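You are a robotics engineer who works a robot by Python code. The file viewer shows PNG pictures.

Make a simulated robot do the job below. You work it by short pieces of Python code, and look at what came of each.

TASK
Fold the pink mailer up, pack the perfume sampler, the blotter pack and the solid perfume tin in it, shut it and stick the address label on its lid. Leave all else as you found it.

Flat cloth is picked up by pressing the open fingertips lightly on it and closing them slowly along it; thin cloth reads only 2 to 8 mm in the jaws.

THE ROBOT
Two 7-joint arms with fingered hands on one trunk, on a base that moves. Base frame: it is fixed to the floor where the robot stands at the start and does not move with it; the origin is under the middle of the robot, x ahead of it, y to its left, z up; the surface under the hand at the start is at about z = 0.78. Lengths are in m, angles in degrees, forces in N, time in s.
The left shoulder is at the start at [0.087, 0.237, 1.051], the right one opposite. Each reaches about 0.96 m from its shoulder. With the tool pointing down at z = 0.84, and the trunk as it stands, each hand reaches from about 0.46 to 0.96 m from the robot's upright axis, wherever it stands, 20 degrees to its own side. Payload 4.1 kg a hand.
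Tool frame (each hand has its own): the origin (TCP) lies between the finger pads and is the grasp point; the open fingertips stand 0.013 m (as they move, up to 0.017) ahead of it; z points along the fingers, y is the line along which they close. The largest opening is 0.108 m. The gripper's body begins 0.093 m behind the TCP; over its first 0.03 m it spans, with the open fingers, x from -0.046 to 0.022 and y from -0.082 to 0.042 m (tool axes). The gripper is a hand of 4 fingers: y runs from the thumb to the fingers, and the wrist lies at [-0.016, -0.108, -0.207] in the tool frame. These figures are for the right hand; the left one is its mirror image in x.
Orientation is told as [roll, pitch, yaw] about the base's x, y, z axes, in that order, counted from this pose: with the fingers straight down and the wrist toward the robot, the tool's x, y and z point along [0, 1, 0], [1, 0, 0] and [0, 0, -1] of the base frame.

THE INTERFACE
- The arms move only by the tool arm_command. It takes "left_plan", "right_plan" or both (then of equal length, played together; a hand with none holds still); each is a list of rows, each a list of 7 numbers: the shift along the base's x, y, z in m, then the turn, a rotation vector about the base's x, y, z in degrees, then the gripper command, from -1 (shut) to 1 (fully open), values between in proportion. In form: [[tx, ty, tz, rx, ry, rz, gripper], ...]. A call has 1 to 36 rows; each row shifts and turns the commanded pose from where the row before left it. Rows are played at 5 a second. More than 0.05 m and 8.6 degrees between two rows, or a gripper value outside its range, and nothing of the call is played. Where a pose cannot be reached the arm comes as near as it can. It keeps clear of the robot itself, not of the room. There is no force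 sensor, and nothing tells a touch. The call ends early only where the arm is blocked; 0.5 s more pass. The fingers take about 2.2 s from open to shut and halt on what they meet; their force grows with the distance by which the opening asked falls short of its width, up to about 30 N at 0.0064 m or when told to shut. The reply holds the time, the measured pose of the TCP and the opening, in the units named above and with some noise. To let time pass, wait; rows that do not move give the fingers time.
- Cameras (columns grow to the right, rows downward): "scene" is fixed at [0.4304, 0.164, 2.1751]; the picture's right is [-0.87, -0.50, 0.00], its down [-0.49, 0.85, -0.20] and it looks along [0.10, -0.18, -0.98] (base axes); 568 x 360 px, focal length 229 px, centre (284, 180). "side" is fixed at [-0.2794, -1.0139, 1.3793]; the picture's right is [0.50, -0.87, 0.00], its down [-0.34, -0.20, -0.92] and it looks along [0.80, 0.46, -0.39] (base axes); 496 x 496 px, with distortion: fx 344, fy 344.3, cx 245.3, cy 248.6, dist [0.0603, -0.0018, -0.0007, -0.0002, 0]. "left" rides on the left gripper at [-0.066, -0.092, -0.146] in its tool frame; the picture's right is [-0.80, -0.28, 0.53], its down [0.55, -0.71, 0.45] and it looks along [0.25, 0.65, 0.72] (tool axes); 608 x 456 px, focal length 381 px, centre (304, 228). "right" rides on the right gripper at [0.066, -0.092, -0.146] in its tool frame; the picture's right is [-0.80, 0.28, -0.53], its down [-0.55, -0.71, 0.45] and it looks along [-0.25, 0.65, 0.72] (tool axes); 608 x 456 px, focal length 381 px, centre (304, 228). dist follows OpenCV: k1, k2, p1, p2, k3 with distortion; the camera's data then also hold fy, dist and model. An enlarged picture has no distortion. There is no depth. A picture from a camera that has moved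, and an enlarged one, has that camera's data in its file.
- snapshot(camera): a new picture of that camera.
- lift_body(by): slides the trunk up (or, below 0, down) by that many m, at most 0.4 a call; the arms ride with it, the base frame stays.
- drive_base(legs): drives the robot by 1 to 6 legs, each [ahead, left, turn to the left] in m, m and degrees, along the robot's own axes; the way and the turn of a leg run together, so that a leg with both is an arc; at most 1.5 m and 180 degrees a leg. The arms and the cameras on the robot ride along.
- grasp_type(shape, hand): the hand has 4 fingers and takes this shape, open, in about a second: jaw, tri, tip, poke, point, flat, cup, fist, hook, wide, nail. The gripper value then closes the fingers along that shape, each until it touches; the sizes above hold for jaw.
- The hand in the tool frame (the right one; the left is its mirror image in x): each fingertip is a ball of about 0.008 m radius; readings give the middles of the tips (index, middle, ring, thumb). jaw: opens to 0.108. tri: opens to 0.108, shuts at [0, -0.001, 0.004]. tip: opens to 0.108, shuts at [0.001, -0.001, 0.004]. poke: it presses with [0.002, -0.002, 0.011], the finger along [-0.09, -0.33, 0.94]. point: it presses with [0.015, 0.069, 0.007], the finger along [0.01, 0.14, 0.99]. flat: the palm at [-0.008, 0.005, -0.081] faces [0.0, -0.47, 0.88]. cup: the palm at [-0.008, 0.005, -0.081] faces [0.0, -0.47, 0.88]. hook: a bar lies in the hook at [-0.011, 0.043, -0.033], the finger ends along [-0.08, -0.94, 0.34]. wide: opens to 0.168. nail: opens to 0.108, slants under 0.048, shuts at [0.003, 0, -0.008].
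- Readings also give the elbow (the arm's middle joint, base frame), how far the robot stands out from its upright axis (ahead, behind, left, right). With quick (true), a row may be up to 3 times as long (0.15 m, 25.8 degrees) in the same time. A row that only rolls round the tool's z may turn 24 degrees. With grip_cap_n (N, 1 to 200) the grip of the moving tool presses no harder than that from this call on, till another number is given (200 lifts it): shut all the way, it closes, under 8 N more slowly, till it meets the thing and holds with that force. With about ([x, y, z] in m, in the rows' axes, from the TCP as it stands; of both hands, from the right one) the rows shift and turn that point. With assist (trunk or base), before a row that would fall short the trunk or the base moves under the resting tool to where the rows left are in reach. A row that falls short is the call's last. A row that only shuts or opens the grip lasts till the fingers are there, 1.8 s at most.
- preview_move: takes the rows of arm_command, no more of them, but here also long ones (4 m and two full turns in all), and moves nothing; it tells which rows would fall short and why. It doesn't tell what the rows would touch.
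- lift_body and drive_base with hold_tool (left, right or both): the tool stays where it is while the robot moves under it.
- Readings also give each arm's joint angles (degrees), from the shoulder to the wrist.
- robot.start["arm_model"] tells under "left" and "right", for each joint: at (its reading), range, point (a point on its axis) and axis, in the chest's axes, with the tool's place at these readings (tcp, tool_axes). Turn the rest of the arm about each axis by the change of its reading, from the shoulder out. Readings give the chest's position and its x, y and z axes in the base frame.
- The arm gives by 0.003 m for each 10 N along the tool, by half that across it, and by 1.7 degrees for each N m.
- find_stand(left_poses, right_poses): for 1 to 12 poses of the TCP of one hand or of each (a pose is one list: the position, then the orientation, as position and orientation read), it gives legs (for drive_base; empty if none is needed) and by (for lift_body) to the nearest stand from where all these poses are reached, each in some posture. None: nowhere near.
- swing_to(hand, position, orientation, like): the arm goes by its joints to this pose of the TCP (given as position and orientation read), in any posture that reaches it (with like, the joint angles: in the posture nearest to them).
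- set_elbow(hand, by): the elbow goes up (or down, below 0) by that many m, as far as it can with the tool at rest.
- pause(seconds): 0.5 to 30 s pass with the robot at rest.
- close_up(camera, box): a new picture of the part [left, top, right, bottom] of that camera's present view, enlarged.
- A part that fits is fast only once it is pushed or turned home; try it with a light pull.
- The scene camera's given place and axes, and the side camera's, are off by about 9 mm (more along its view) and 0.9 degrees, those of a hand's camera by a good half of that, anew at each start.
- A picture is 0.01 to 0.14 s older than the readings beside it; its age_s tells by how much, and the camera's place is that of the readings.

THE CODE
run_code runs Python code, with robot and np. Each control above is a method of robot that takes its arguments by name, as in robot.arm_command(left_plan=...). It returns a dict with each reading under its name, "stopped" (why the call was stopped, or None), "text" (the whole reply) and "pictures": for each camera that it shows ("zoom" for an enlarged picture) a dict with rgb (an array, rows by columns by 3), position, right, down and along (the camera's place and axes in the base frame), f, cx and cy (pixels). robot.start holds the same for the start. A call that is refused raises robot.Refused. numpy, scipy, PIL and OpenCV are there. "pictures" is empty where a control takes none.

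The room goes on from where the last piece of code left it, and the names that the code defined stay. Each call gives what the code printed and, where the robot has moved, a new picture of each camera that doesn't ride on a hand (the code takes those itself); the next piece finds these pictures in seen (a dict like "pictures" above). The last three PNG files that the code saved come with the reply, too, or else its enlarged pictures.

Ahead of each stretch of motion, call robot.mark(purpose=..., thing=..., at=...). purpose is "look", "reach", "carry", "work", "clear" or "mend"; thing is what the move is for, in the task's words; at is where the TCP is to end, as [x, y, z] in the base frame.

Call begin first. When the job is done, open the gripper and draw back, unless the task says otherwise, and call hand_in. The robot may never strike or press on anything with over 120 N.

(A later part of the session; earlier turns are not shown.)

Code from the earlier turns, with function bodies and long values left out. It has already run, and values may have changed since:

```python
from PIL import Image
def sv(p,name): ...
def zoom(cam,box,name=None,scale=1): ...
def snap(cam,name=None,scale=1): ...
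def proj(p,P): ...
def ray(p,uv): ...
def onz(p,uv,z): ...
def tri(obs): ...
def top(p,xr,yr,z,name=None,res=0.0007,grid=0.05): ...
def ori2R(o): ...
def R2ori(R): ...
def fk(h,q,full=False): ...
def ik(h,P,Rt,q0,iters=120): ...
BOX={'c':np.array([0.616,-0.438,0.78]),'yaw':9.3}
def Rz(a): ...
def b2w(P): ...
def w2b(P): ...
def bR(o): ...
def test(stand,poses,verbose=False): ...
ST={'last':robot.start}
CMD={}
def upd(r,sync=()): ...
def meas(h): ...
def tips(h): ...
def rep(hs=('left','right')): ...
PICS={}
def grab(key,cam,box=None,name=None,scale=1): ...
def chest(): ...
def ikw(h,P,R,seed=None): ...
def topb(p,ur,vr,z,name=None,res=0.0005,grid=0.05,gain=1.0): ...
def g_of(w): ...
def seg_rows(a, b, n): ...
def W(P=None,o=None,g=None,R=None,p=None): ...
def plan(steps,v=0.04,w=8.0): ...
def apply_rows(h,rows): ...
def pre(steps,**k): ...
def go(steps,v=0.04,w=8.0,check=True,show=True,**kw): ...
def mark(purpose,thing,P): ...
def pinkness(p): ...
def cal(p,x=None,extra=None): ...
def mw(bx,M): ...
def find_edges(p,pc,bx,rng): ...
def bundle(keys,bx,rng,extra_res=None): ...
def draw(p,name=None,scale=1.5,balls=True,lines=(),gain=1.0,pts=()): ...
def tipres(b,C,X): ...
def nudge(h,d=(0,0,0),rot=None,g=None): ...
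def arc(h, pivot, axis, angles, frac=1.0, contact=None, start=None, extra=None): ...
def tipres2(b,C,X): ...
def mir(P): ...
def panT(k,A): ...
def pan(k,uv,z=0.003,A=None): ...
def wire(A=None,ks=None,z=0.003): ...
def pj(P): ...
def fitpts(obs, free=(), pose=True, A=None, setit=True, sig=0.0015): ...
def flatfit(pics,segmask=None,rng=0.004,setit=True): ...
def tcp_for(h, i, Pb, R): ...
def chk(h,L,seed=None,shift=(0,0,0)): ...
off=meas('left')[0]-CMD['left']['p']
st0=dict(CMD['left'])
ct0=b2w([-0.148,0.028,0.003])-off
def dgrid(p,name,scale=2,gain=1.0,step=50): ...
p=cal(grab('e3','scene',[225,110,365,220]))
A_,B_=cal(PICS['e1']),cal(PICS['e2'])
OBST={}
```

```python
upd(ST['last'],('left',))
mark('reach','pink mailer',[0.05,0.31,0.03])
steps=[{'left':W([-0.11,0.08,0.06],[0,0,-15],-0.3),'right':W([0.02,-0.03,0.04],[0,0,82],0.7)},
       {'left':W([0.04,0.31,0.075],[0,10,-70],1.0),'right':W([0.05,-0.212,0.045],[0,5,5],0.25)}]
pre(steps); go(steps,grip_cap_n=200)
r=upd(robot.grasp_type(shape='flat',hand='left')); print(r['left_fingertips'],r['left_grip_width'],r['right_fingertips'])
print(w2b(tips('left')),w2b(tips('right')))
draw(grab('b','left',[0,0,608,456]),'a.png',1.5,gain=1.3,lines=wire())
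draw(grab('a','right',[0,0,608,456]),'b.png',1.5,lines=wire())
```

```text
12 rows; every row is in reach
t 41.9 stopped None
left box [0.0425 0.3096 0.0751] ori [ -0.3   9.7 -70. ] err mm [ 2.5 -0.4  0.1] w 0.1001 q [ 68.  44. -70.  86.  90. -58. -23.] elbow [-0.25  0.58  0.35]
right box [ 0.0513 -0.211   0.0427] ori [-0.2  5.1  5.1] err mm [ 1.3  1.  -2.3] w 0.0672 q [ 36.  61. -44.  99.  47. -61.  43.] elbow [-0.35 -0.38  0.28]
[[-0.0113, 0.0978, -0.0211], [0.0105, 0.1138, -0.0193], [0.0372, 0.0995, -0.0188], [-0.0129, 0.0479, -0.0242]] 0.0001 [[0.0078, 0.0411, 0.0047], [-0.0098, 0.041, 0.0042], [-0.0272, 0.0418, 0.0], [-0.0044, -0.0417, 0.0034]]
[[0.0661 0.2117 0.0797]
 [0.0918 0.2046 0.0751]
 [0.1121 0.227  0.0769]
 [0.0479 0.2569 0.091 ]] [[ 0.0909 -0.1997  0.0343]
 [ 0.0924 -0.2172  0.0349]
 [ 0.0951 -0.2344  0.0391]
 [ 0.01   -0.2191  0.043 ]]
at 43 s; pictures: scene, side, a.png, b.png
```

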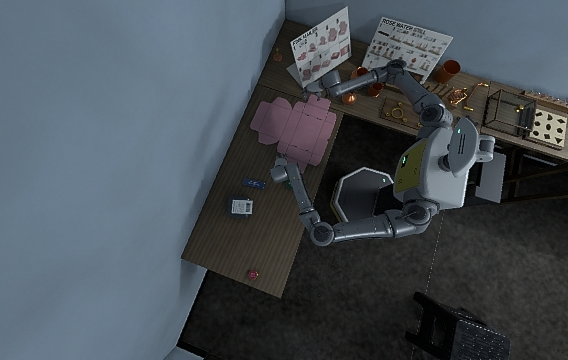

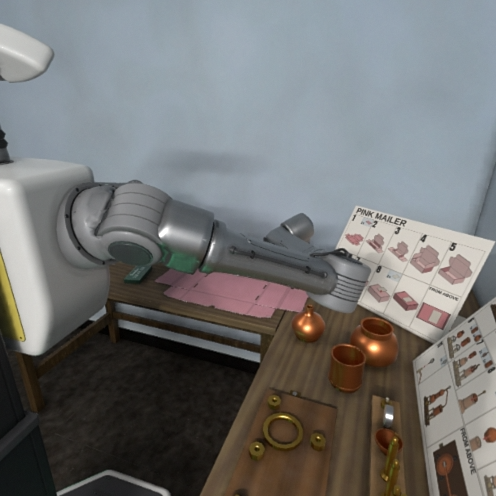

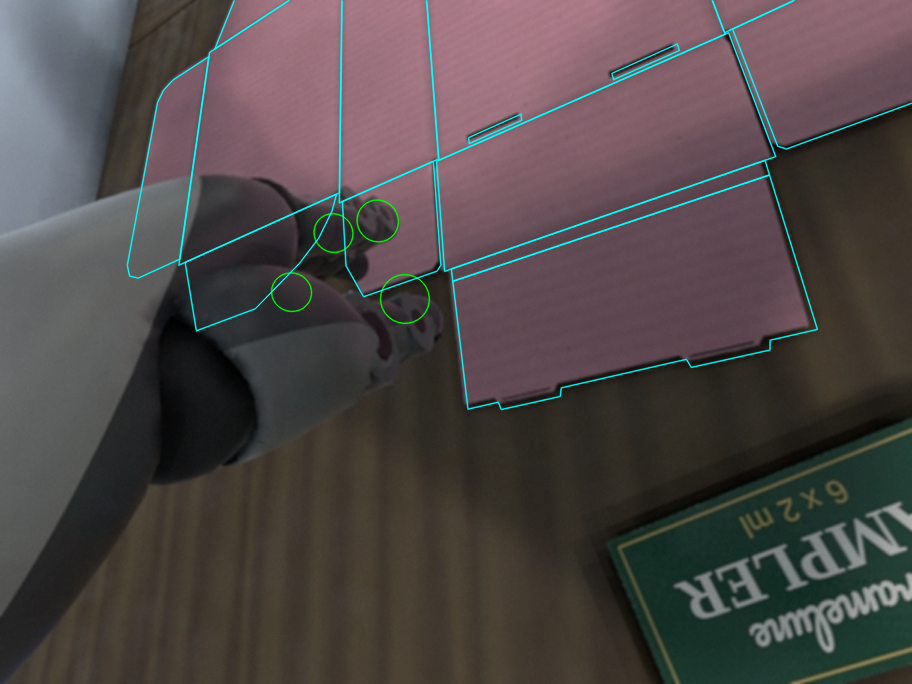

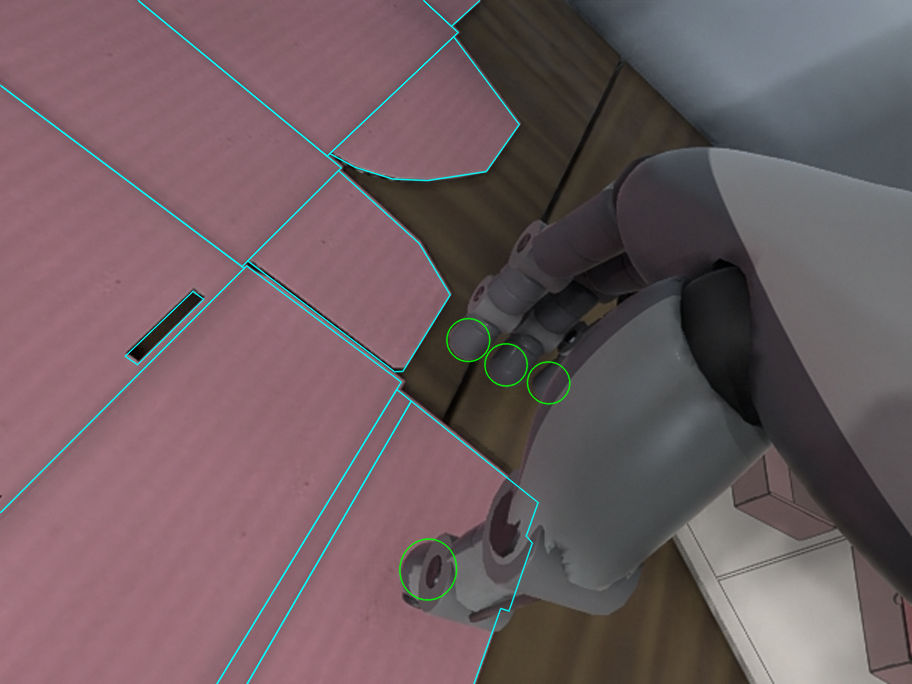

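```python
upd(ST['last'],('left','right'))
Rl=bR([0,14,-70]); Rr=bR([0,5,3])
go([{'left':W(p=tcp_for('left',1,[0.086,0.222,0.02],Rl),R=Rl),'right':W(p=tcp_for('right',0,[0.085,-0.2005,0.015],Rr),R=Rr),'v':0.03},
    {'left':W(p=tcp_for('left',1,[0.084,0.222,0.0075],Rl)),'right':W(p=tcp_for('right',0,[0.084,-0.2005,0.0075],Rr))}])
print(w2b(tips('left')),w2b(tips('right')))
draw(grab('b','left',[150,80,400,270]),'a.png',1.5,gain=1.5,lines=wire())
draw(grab('a','right',[220,150,420,300]),'b.png',1.5,lines=wire())
```

```text
t 44.2 stopped None
left box [0.0344 0.3299 0.0175] ori [  0.1  14.2 -69.8] err mm [-0.4  3.3  1.2] w 0.0001 q [ 65.  42. -73.  83.  86. -58. -23.] elbow [-0.25  0.57  0.33]
right box [ 0.0432 -0.2109  0.0179] ori [0.  5.3 2.9] err mm [-0.7 -0.4  2.1] w 0.0672 q [ 33.  60. -45.  99.  43. -60.  46.] elbow [-0.35 -0.38  0.26]
[[0.0584 0.2284 0.0143]
 [0.0858 0.2254 0.01  ]
 [0.1056 0.2397 0.0175]
 [0.0422 0.2688 0.0328]] [[ 0.0832 -0.201   0.0094]
 [ 0.0841 -0.2186  0.0099]
 [ 0.0861 -0.2359  0.014 ]
 [ 0.0016 -0.2173  0.0184]]
at 44 s; pictures: scene, side, a.png, b.png
```

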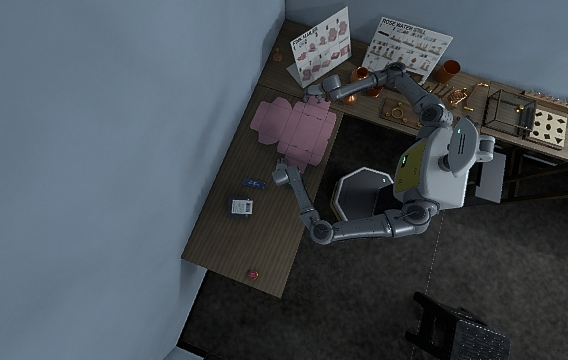

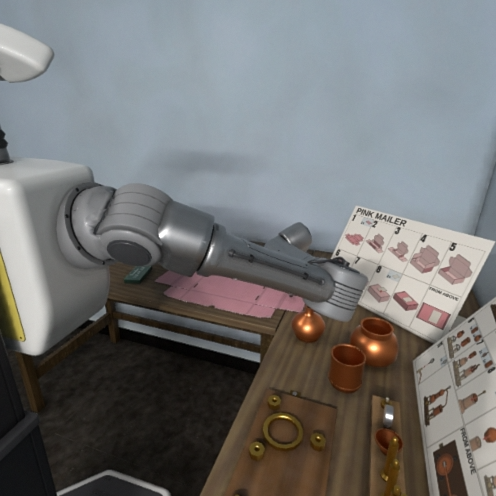

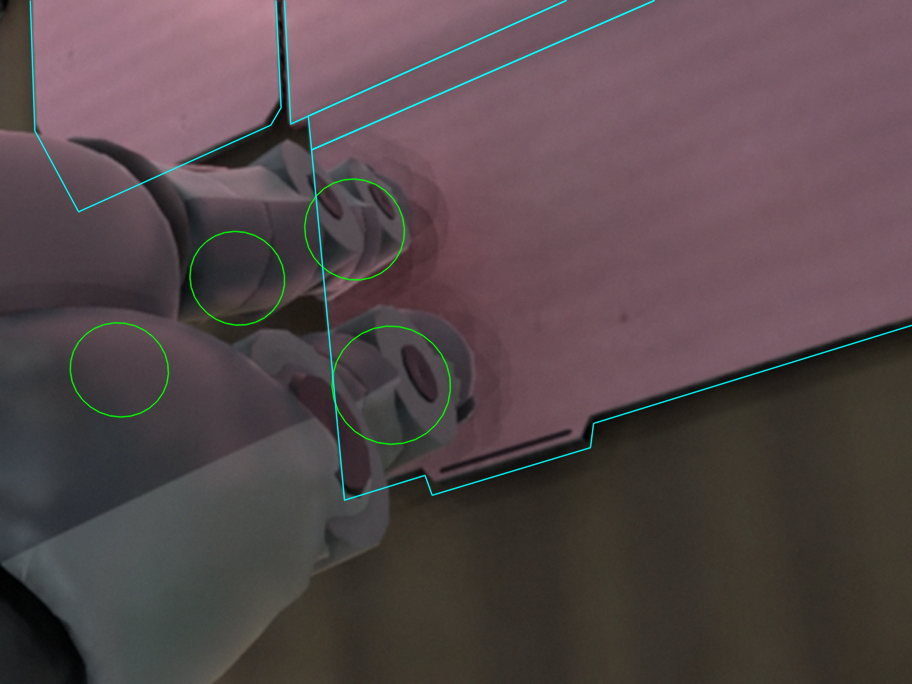

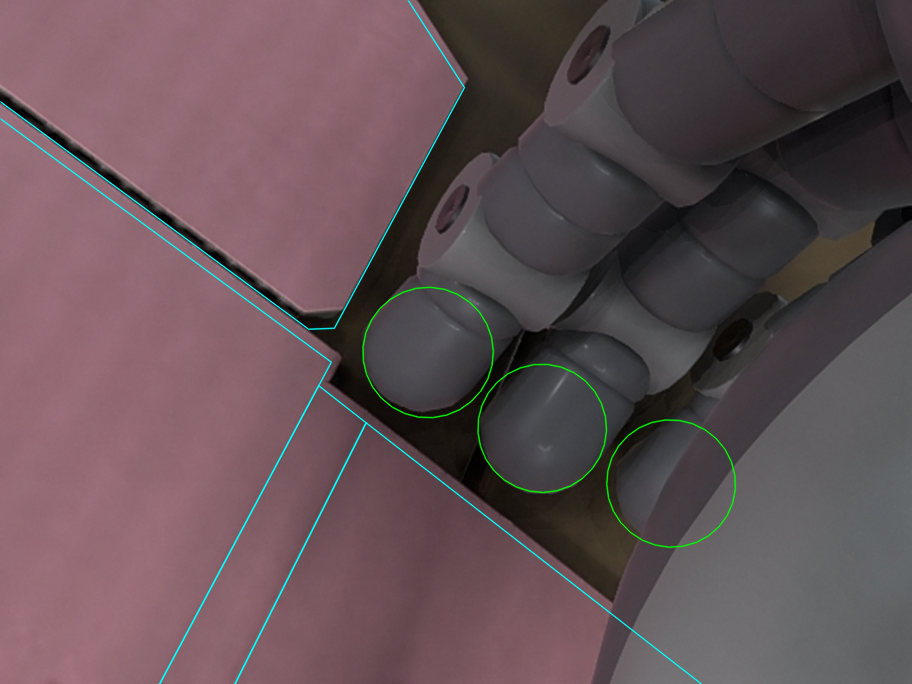

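```python
mark('work','pink mailer',[-0.107,-0.187,0.017])
go([{'left':nudge('left',[-0.004,0,-0.0022]),'right':nudge('right',[-0.002,0.003,0.0005])},
    {'left':nudge('left',[-0.066,0.014,-0.0022]),'right':nudge('right',[-0.064,0.017,0.0005]),'v':0.015}])
print(w2b(tips('left')[1]),w2b(tips('right')[0]))
c_old=BOX['c'].copy(); BOX['c']=b2w([-0.06,0.012,0])
draw(grab('s','scene',[245,90,375,178]),'a.png',2,lines=wire(),gain=1.3)
draw(grab('a','right',[0,0,608,456]),'b.png',1.5,lines=wire())
```

```text
t 45.9 stopped None
left box [-0.0311  0.3419  0.0153] ori [  0.4  14.1 -69.7] err mm [0.1 1.4 1.2] w 0.0001 q [ 62.  50. -75. 100.  79. -55. -13.] elbow [-0.29  0.62  0.33]
right box [-0.0207 -0.1945  0.0189] ori [-0.   5.2  2.9] err mm [-0.6 -1.   2.6] w 0.0673 q [ 26.  63. -43. 112.  38. -63.  53.] elbow [-0.4  -0.4   0.26]
[0.0191 0.237  0.0084] [ 0.0194 -0.1846  0.0105]
at 46 s; pictures: scene, side, a.png, b.png
```

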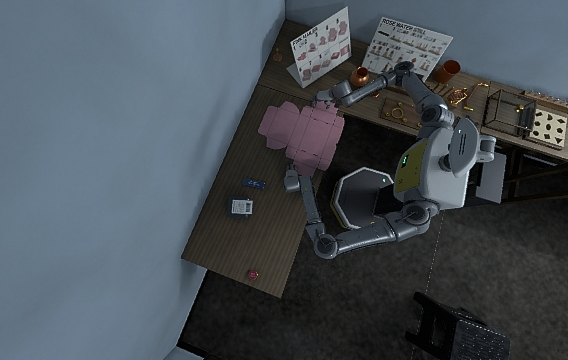

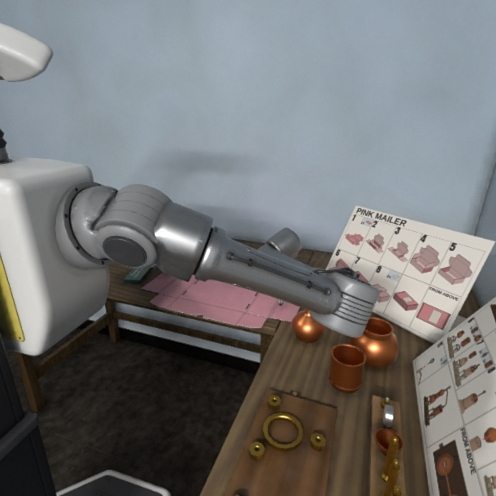

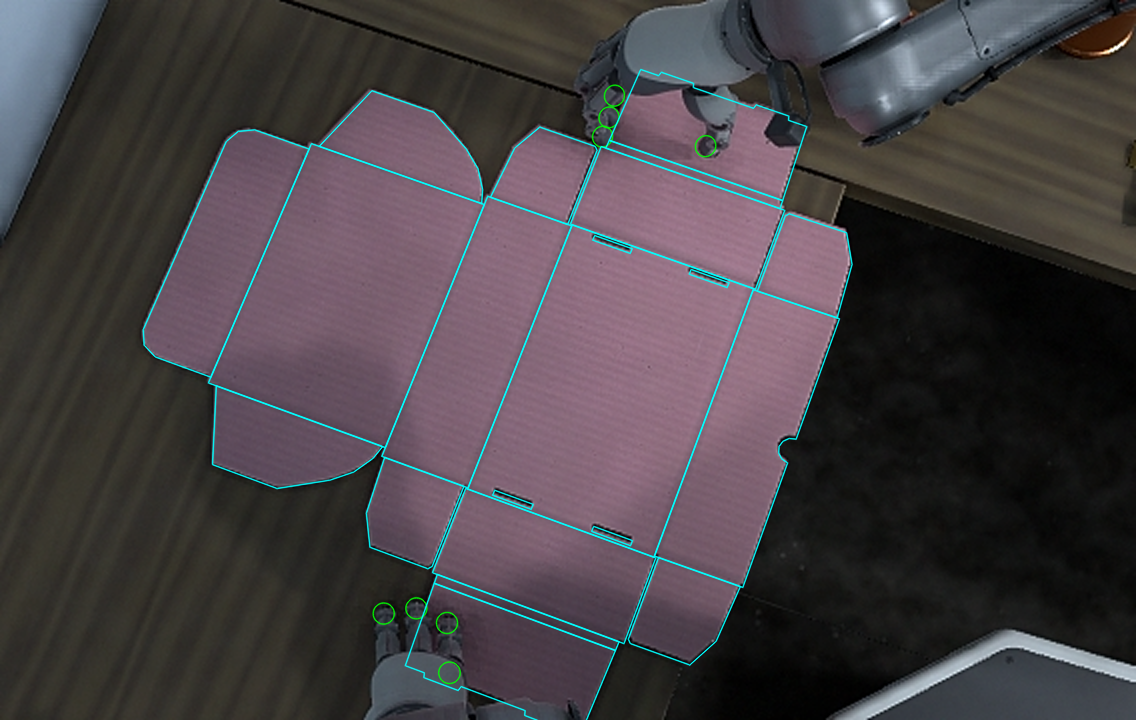

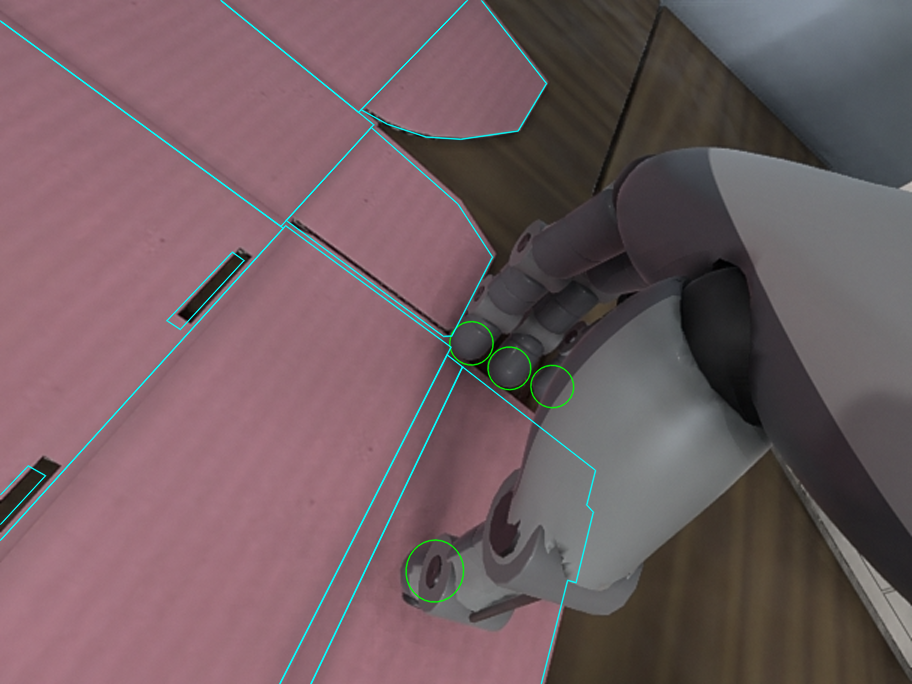

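```python
go([{'left':nudge('left',[-0.088,0.010,0]),'right':nudge('right',[-0.088,0.010,0]),'v':0.018}])
BOX['c']=b2w([-0.087,0.010,0])
flatfit([grab('s','scene',[255,95,385,183])],lambda m:m[0]>-0.078,rng=0.008)
draw(PICS['s'],'a.png',2,lines=wire(),gain=1.3)
draw(grab('b','left',[0,0,608,456]),'b.png',1.5,lines=wire(),gain=1.3)
TAB0=(np.array([0.6139,-0.4369,0.78]),8.85)
def old2b(P): return w2b(TAB0[0]+Rz(TAB0[1])@np.array(P,float))
EDGE=[TAB0[0]+Rz(TAB0[1])@np.array(P) for P in([-0.1775,-0.2,0],[-0.190,0.5,0])]
FLASK=TAB0[0]+Rz(TAB0[1])@np.array([-0.175,-0.311,0])
print('edge',w2b(EDGE),'flask',w2b(FLASK),'robot',w2b(chest()[0]))
```

```text
t 47.3 stopped None
left box [-0.0596  0.3395  0.0154] ori [  0.4  14.  -69.8] err mm [-0.4  0.9  1.3] w 0.0001 q [ 56.  59. -75. 118.  69. -54.  -2.] elbow [-0.28  0.66  0.33]
right box [-0.0493 -0.1953  0.0179] ori [-0.   5.1  3. ] err mm [-1.2  0.1  1.6] w 0.0674 q [ 15.  68. -42. 126.  30. -65.  62.] elbow [-0.4  -0.44  0.27]
n 146 shift mm [14.1 -1. ] dyaw -3.91 med 0.21
edge [[-0.0292 -0.2235  0.    ]
 [-0.0897  0.474   0.    ]] flask [-0.0191 -0.334   0.    ] robot [-0.5205  0.0863  0.411 ]
at 47 s; pictures: scene, side, a.png, b.png
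```

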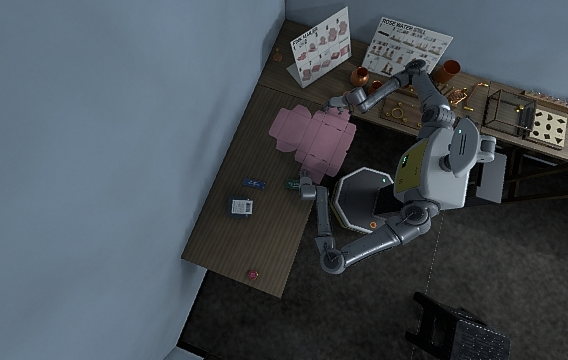

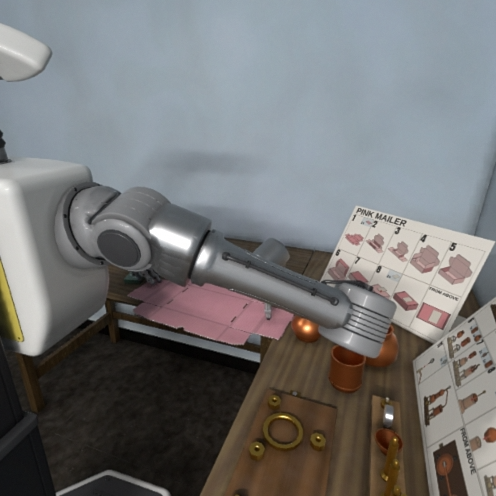

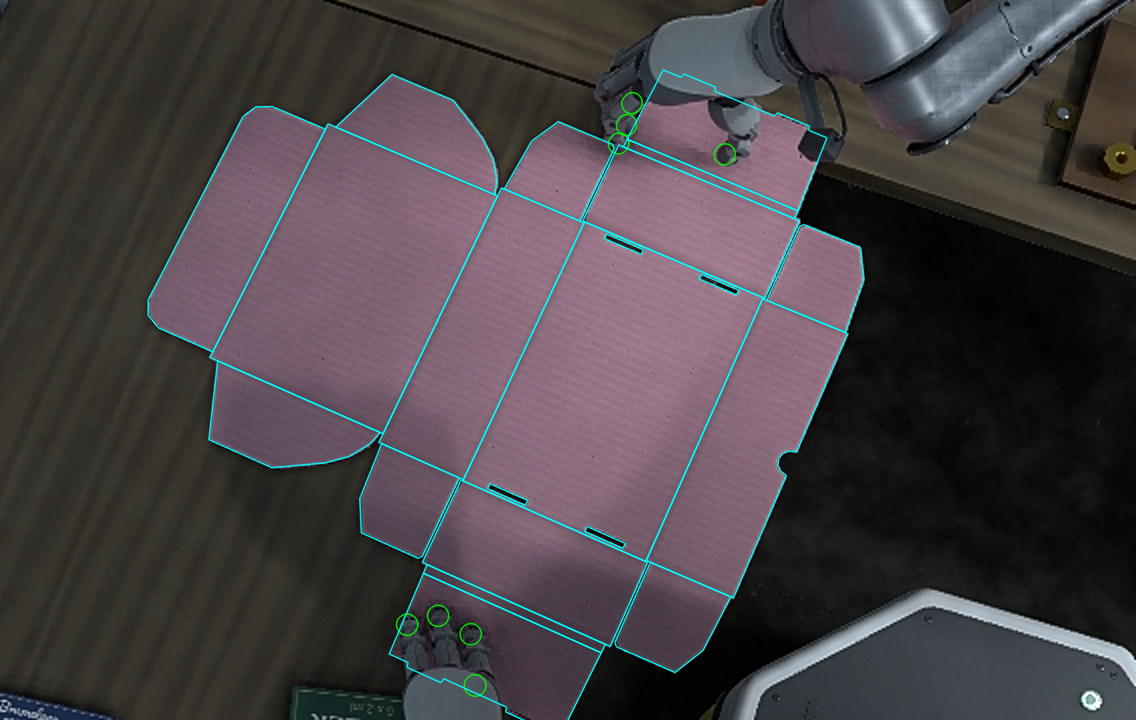

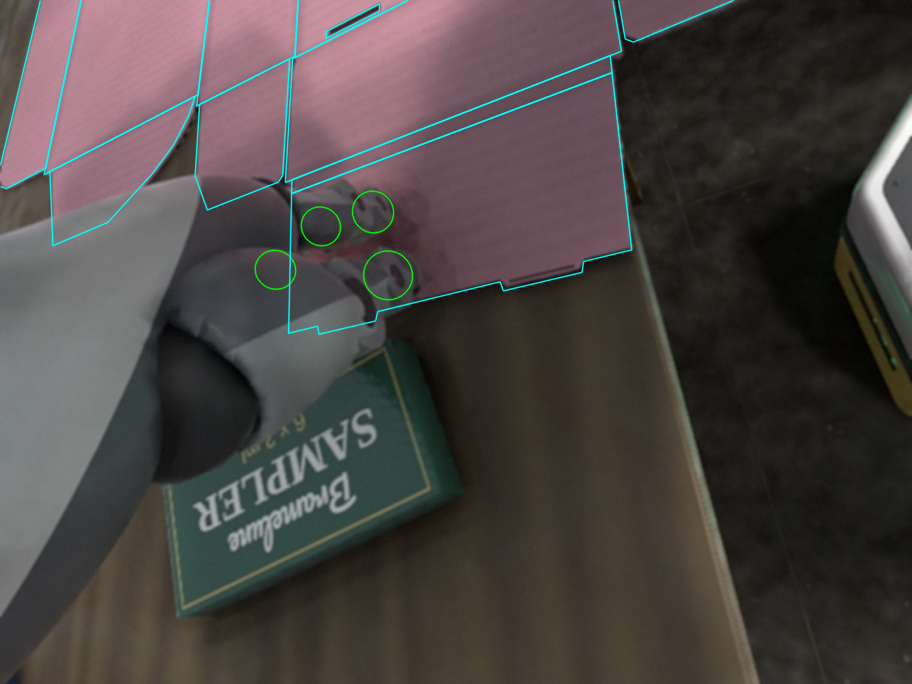

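```python
upd(ST['last'],('left','right'))
JT={'right':np.array([[0.009,0.057,0.004],[-0.01,0.058,0.004],[-0.027,0.058,0],[-0.0065,-0.057,0.002]]),'left':np.array([[-0.009,0.057,0.004],[0.01,0.058,0.004],[0.027,0.058,0],[0.0065,-0.057,0.002]])}
for o in([-25,-4,90],[-25,-5,90],[-15,-3,90]): print(o,JT['right']@ori2R(o).T)
FL=np.array(ST['last']['left_fingertips']); ol=[0,8,-85]; print(FL@ori2R(ol).T)
def shovel(Pidx,o): return np.array(Pidx)-ori2R(o)@FL[0]
def lidpt(th,rho=0.148,v=0.135):
    t=np.radians(th); d=0.028*max(np.cos(t),0)+0.0105
    return [0.0766+rho*np.cos(t)+d*np.sin(t),v,0.0015+rho*np.sin(t)-d*np.cos(t)]
chk('left',[(shovel([0.225,0.21,0.012],ol),ol)]+[(shovel(lidpt(t),ol),ol) for t in(18,60,90,115)])
chk('right',[((-0.092,-0.01,0.005),(-25,-5,90)),((0.02,-0.01,0.014),(-25,-5,90))])
```

```text
[-25, -4, 90] [[-0.0065  0.0574 -0.0034]
 [ 0.0108  0.0578  0.0046]
 [ 0.0245  0.0571  0.0154]
 [ 0.0067 -0.0569 -0.003 ]]
[-25, -5, 90] [[-0.0065  0.0574 -0.0024]
 [ 0.0108  0.0577  0.0057]
 [ 0.0245  0.0568  0.0164]
 [ 0.0067 -0.0569 -0.004 ]]
[-15, -3, 90] [[-0.0077  0.0572 -0.0032]
 [ 0.0107  0.058   0.0018]
 [ 0.0261  0.0576  0.01  ]
 [ 0.0068 -0.0569 -0.0032]]
[[-0.0033 -0.104   0.008 ]
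 [ 0.0222 -0.1165  0.0068]
 [ 0.0451 -0.1051  0.0117]
 [-0.0086 -0.0591  0.0217]]
left [0.2283 0.314  0.004 ] [0, 8, -85] [ 74.  12. -49.  16.  91. -75. -84.] err 0.0052 0.2 margin 13 elbow [-0.09  0.35  0.33] w5 [0.23 0.39 0.22]
left [0.2322 0.239  0.0039] [0, 8, -85] [ 76.   6. -51.  15.  92. -72. -79.] err 0.0068 0.2 margin 12 elbow [-0.09  0.31  0.33] w5 [0.23 0.32 0.22]
left [0.1752 0.239  0.1094] [0, 8, -85] [ 169.  -22.  -17.    3.  163. -114. -171.] err 1.0278 179.9 margin 1 elbow [-0.41  0.    0.66] w5 [-0.28 -0.28  0.79]
left [0.0904 0.239  0.1415] [0, 8, -85] [ 169.  -22.  -12.    3.  163. -114. -171.] err 0.9743 178.3 margin 1 elbow [-0.41  0.    0.66] w5 [-0.29 -0.29  0.79]
left [0.0269 0.239  0.1321] [0, 8, -85] [ 169.  -20.   10.    3.  163. -114. -171.] err 1.0031 170.6 margin 1 elbow [-0.41  0.02  0.68] w5 [-0.31 -0.28  0.81]
right (-0.092, -0.01, 0.005) (-25, -5, 90) [ 31.  68. -83. 136.  -1. -33.  19.] err 0.0000 0.0 margin 8 elbow [-0.23 -0.45  0.28] w5 [-0.16 -0.13  0.19]
right (0.02, -0.01, 0.014) (-25, -5, 90) [ 43.  67. -82. 124.  21. -24.   8.] err 0.0000 0.0 margin 19 elbow [-0.18 -0.43  0.31] w5 [-0.05 -0.13  0.2 ]
at 47 s; pictures: none, as the robot has not moved
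```

```python
ol=[0,8,-60]; print(FL@ori2R(ol).T-FL[0]@ori2R(ol).T)
chk('left',[(shovel([0.18,0.205,0.012],ol),ol),(shovel([0.22,0.135,0.012],ol),ol)])
orr=[-25,-4.2,90]
mark('reach','pink mailer',[-0.092,-0.01,0.003])
steps=[{'left':nudge('left',[0.02,0.005,0.035]),'right':nudge('right',[0.0,0.005,0.035],rot=[0,0,6])},
       {'left':W(shovel([0.165,0.225,0.035],ol),ol),'right':W([-0.088,-0.02,0.04],orr,1.0)},
       {'left':W(shovel([0.18,0.212,0.014],ol),ol),'right':W([-0.092,-0.01,0.018],orr,1.0)}]
if pre(steps):
    go(steps)
    print(w2b(tips('left')),w2b(tips('right')))
    draw(grab('b','left',[0,0,608,456]),'b.png',1.5,lines=wire(),gain=1.3)
```

```text
[[ 0.      0.      0.    ]
 [ 0.0285 -0.0005 -0.0012]
 [ 0.0444  0.0195  0.0037]
 [-0.0237  0.0385  0.0137]]
left [0.1391 0.3007 0.004 ] [0, 8, -60] [ 57.  41. -64.  86.  78. -56. -17.] err 0.0000 0.0 margin 58 elbow [-0.18  0.55  0.28] w5 [0.11 0.38 0.22]
left [0.1791 0.2307 0.004 ] [0, 8, -60] [ 61.  29. -63.  74.  75. -58. -17.] err 0.0000 0.0 margin 51 elbow [-0.14  0.47  0.27] w5 [0.15 0.31 0.22]
14 rows; every row is in reach
t 50.5 stopped None
left box [0.1387 0.3088 0.0046] ori [ -0.4   8.6 -60.2] err mm [-0.4  1.1 -1.4] w 0.0001 q [ 62.  44. -72.  87.  82. -51. -16.] elbow [-0.17  0.55  0.31]
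right box [-0.0934 -0.0089  0.0177] ori [-25.   -4.4  89.9] err mm [-1.4  1.1 -0.3] w 0.1044 q [ 20.  65. -68. 141.  12. -41.   2.] elbow [-0.27 -0.45  0.24]
[[0.1791 0.2147 0.0096]
 [0.2054 0.2143 0.0072]
 [0.2239 0.2324 0.0149]
 [0.1559 0.2515 0.0258]] [[-0.0992  0.0497  0.0137]
 [-0.0821  0.0528  0.0232]
 [-0.0677  0.0519  0.0348]
 [-0.0875 -0.0691  0.0132]]
at 50 s; pictures: scene, side, b.png
```

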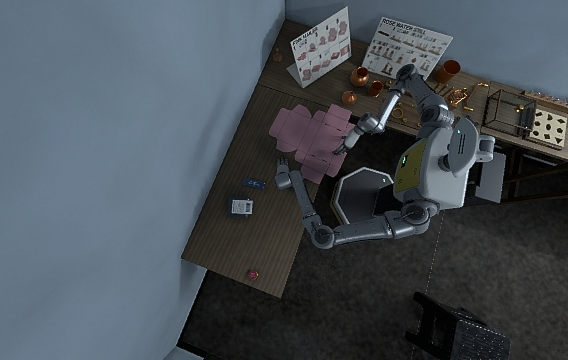

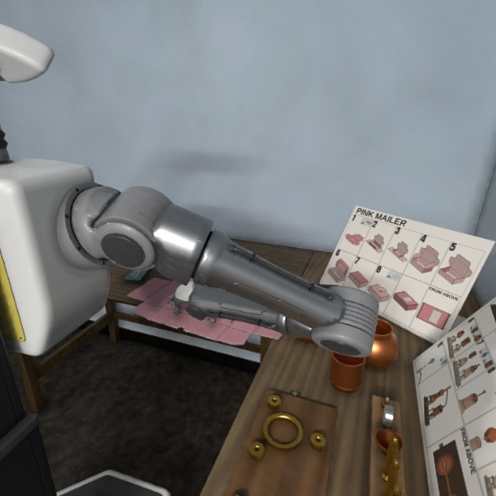

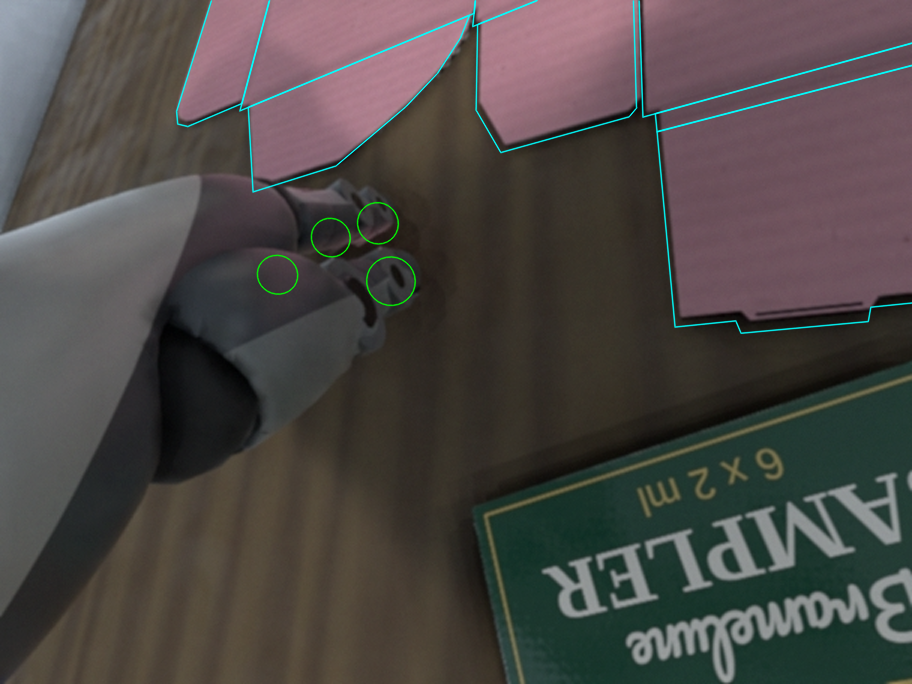

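```python
mark('work','pink mailer',[-0.092,-0.01,0.004])
go([{'right':nudge('right',[0.001,0,-0.0135]),'left':nudge('left',[0,0,0.003]),'n':4}])
print(w2b(tips('right')))
draw(grab('b','left',[0,0,608,456]),'b.png',1.5,lines=wire(),gain=1.3)
draw(grab('c','side',[120,220,320,380]),'c.png',2,lines=wire(),balls=False)
```

```text
t 51.6 stopped None
left box [0.139  0.3089 0.0074] ori [ -0.3   8.5 -60.2] err mm [-0.1  1.2 -1.6] w 0.0001 q [ 62.  44. -72.  87.  82. -51. -16.] elbow [-0.17  0.55  0.31]
right box [-0.0909 -0.0087  0.0047] ori [-24.9  -4.1  89.8] err mm [0.1 1.3 0.2] w 0.1043 q [ 19.  64. -68. 139.  12. -40.   2.] elbow [-0.27 -0.45  0.24]
[[-0.0963  0.0502  0.0012]
 [-0.0796  0.053   0.0099]
 [-0.0651  0.0521  0.0214]
 [-0.0852 -0.0689  0.0005]]
at 52 s; pictures: scene, side, b.png, c.png
```

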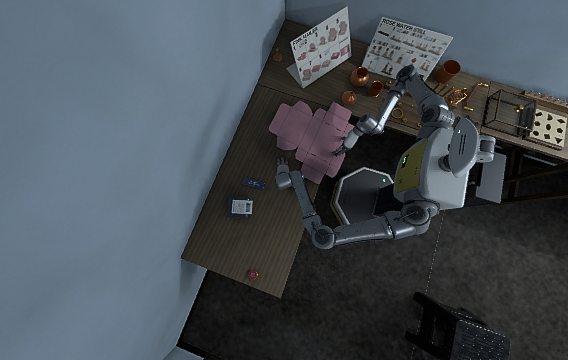

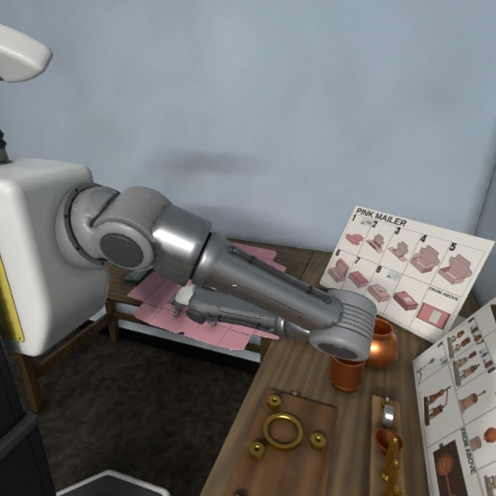

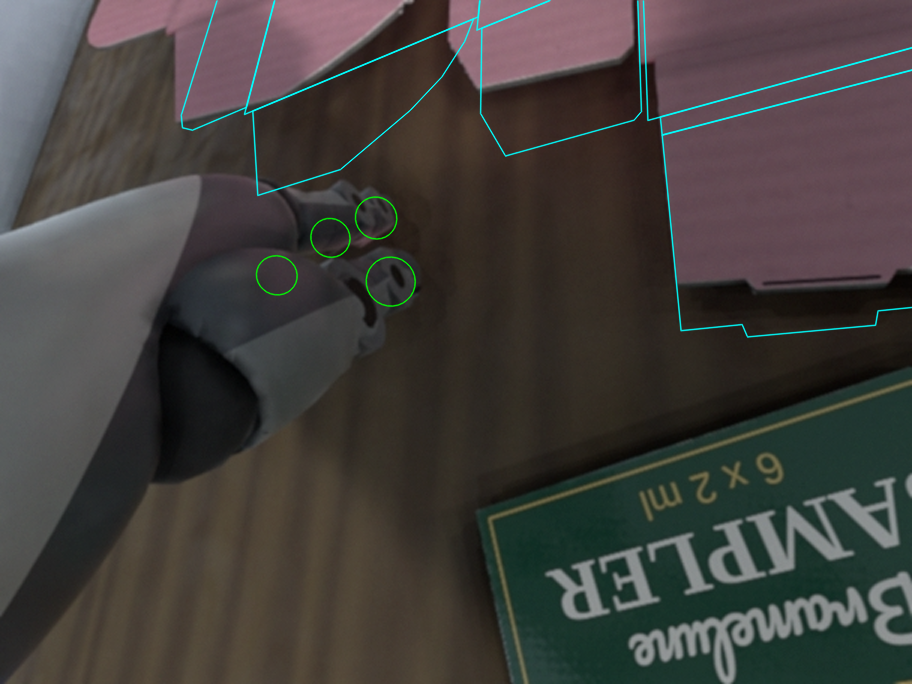

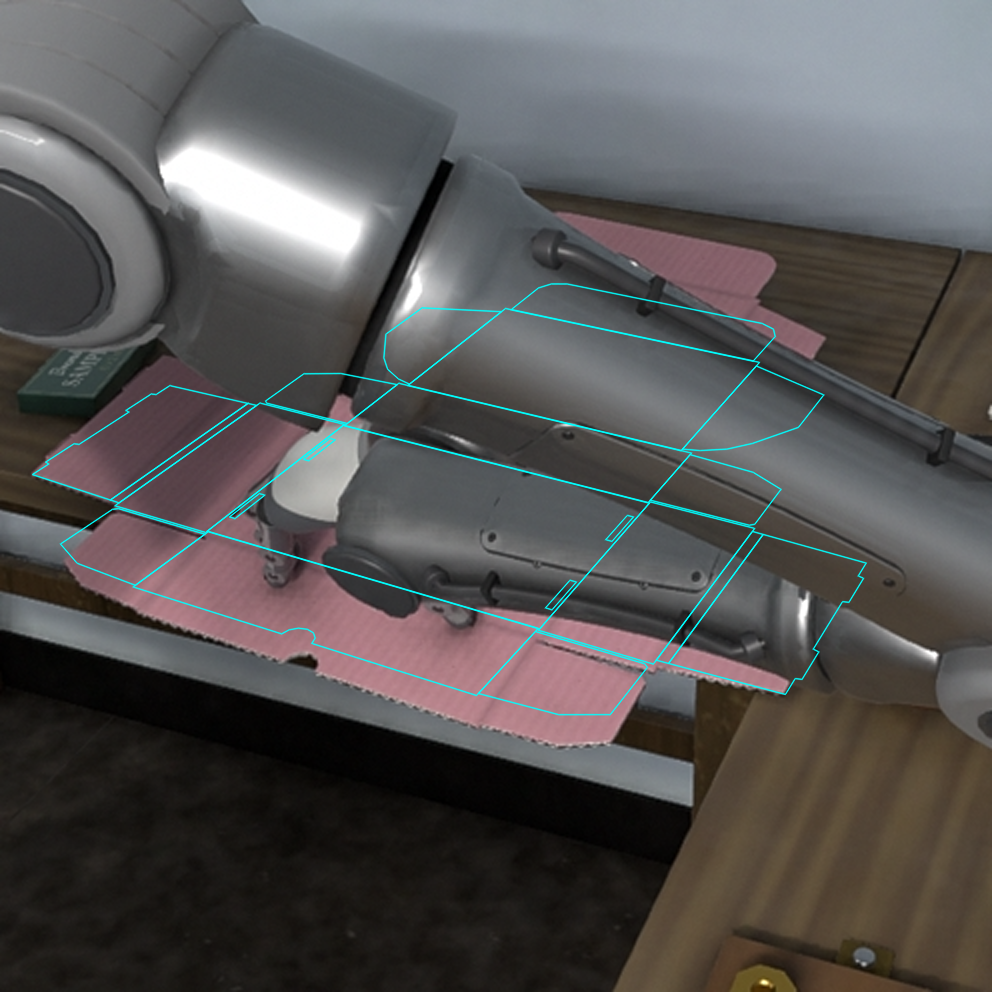

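```python
pb=cal(PICS['b'])
for px in[(177,121),(285,88),(484,90)]:
    print([np.round(w2b(onz(pb,np.array(px)/1.5,0.78+z)),3) for z in(0.03,0.04,0.05,0.06,0.07)])
```

```text
[array([0.312, 0.132, 0.03 ]), array([0.292, 0.147, 0.04 ]), array([0.273, 0.162, 0.05 ]), array([0.253, 0.177, 0.06 ]), array([0.233, 0.192, 0.07 ])]
[array([0.231, 0.142, 0.03 ]), array([0.217, 0.156, 0.04 ]), array([0.204, 0.171, 0.05 ]), array([0.19 , 0.185, 0.06 ]), array([0.176, 0.199, 0.07 ])]
[array([0.126, 0.184, 0.03 ]), array([0.121, 0.195, 0.04 ]), array([0.115, 0.207, 0.05 ]), array([0.109, 0.218, 0.06 ]), array([0.103, 0.229, 0.07 ])]
at 52 s; pictures: none, as the robot has not moved
```

```python
upd(ST['last'],('left',))
go([{'left':W(shovel([0.218,0.137,0.0125],ol),ol),'v':0.03}],show=False)
go([{'right':W([-0.07,-0.01,0.03],orr)},{'right':W([0.02,-0.005,0.042],orr)},{'right':W([0.025,-0.005,0.0105],orr),'v':0.012}])
print(w2b(tips('left')),w2b(tips('right')))
draw(grab('b','left',[0,0,608,456]),'b.png',1.5,lines=wire(),gain=1.3)
draw(grab('s','scene',[255,95,385,183]),'a.png',2,lines=wire(),gain=1.3)
draw(grab('a','right',[0,0,608,456]),'c.png',1.5,lines=wire())
```

```text
t 54.4 stopped None
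right box [ 0.0272 -0.005   0.013 ] ori [-25.1  -4.2  89.9] err mm [2.2 0.  2.5] w 0.1054 q [ 35.  63. -70. 126.  31. -32.  -5.] elbow [-0.2  -0.42  0.27]
[[0.2178 0.137  0.0152]
 [0.2445 0.1382 0.0113]
 [0.2626 0.1565 0.0189]
 [0.1944 0.1751 0.0289]] [[ 0.0219  0.0554  0.0112]
 [ 0.0385  0.0567  0.0183]
 [ 0.0529  0.0558  0.0299]
 [ 0.0352 -0.0675  0.0102]]
at 54 s; pictures: scene, side, b.png, a.png, c.png
```

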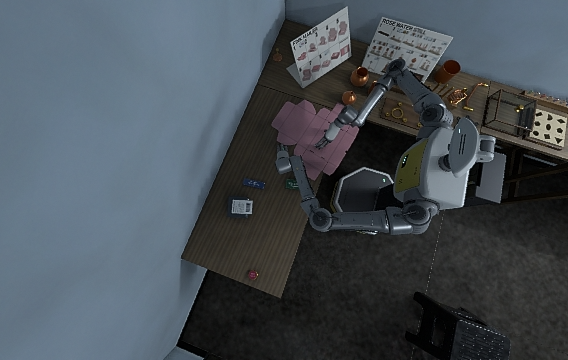

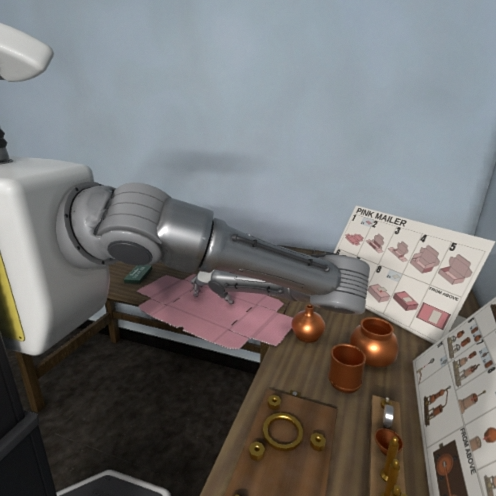

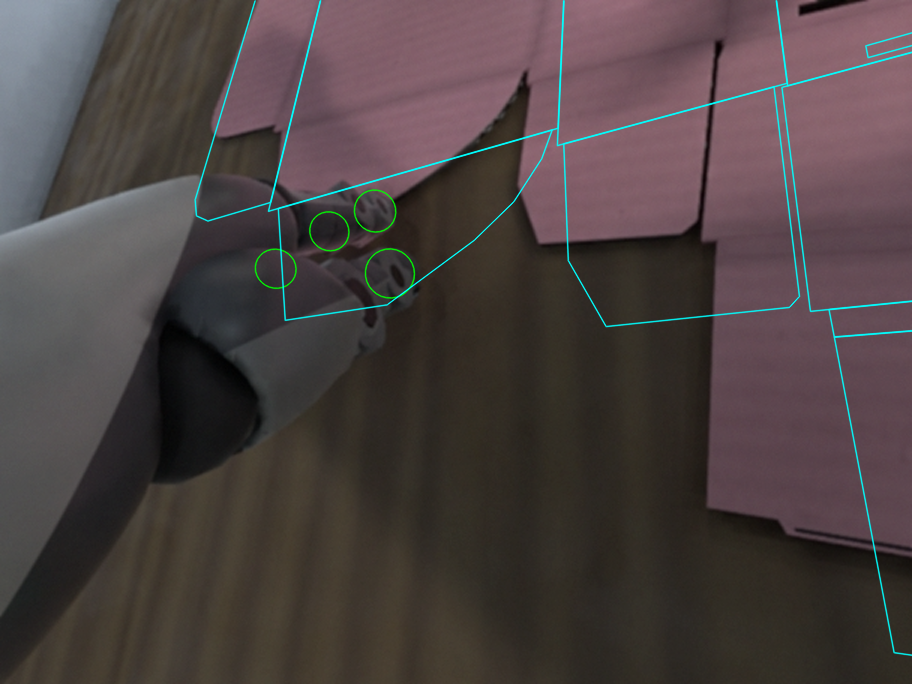

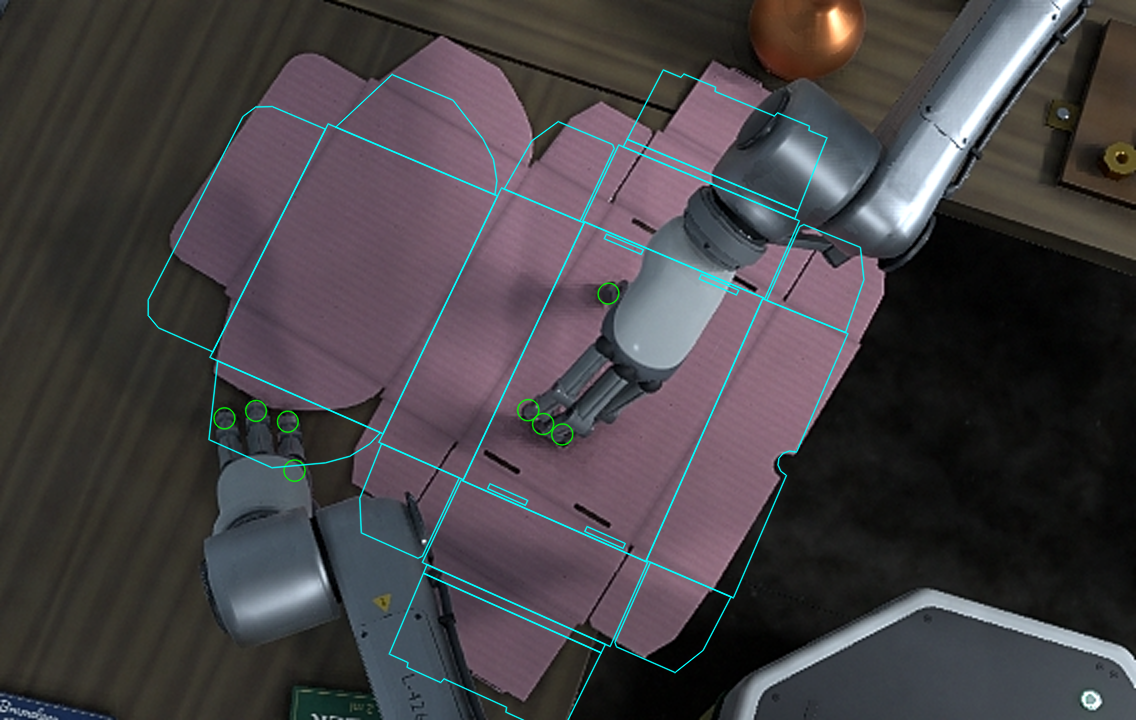

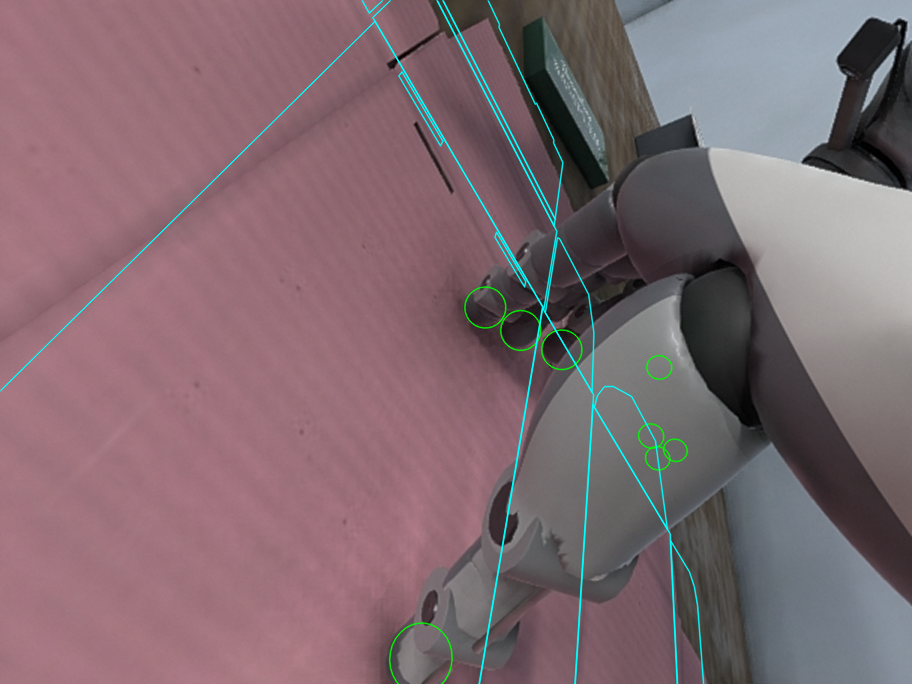

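```python
fitpts([('s','floor',(0.041,0.1155),0.003,(502,462),2),('s','floor',(-0.041,0.1155),0.003,(592,516),2),('s','dustR',(0.2705,-0.1732),0.003,(441,37),2),('s','inL',(-0.0716,0.2703),0.003,(525,700),2)])
flatfit([PICS['s']],lambda m:m[0]>-0.078,rng=0.004)
print(BOX,'edge',w2b(EDGE),'flask',w2b(FLASK),'robot',w2b(chest()[0]))
draw(grab('c','side',[230,270,350,390]),'c.png',2,lines=wire(),balls=False,pts=[FLASK+[0,0,0.036]])
draw(grab('e','scene',[300,75,390,135]),'a.png',2,lines=wire(),gain=1.3,pts=[FLASK+[0,0,0.036]])
draw(grab('c2','side',[110,230,270,390]),'b.png',2,lines=wire(),balls=False)
```

```text
shift mm (u,v) [  1.2 -16.4] yaw -7.04 {} res mm [-0.4 -0.2  0.5 -0.5 -0.  -0.6 -0.1  1.2]
n 137 shift mm [-0.1  0.4] dyaw -0.08 med 0.25
{'c': array([ 0.4817, -0.4526,  0.78  ]), 'yaw': -2.1961569177421145} edge [[-0.0044 -0.2096  0.    ]
 [-0.1508  0.4751  0.    ]] flask [ 0.0193 -0.318   0.    ] robot [-0.529   0.0365  0.4121]
at 54 s; pictures: c.png, a.png, b.png
```

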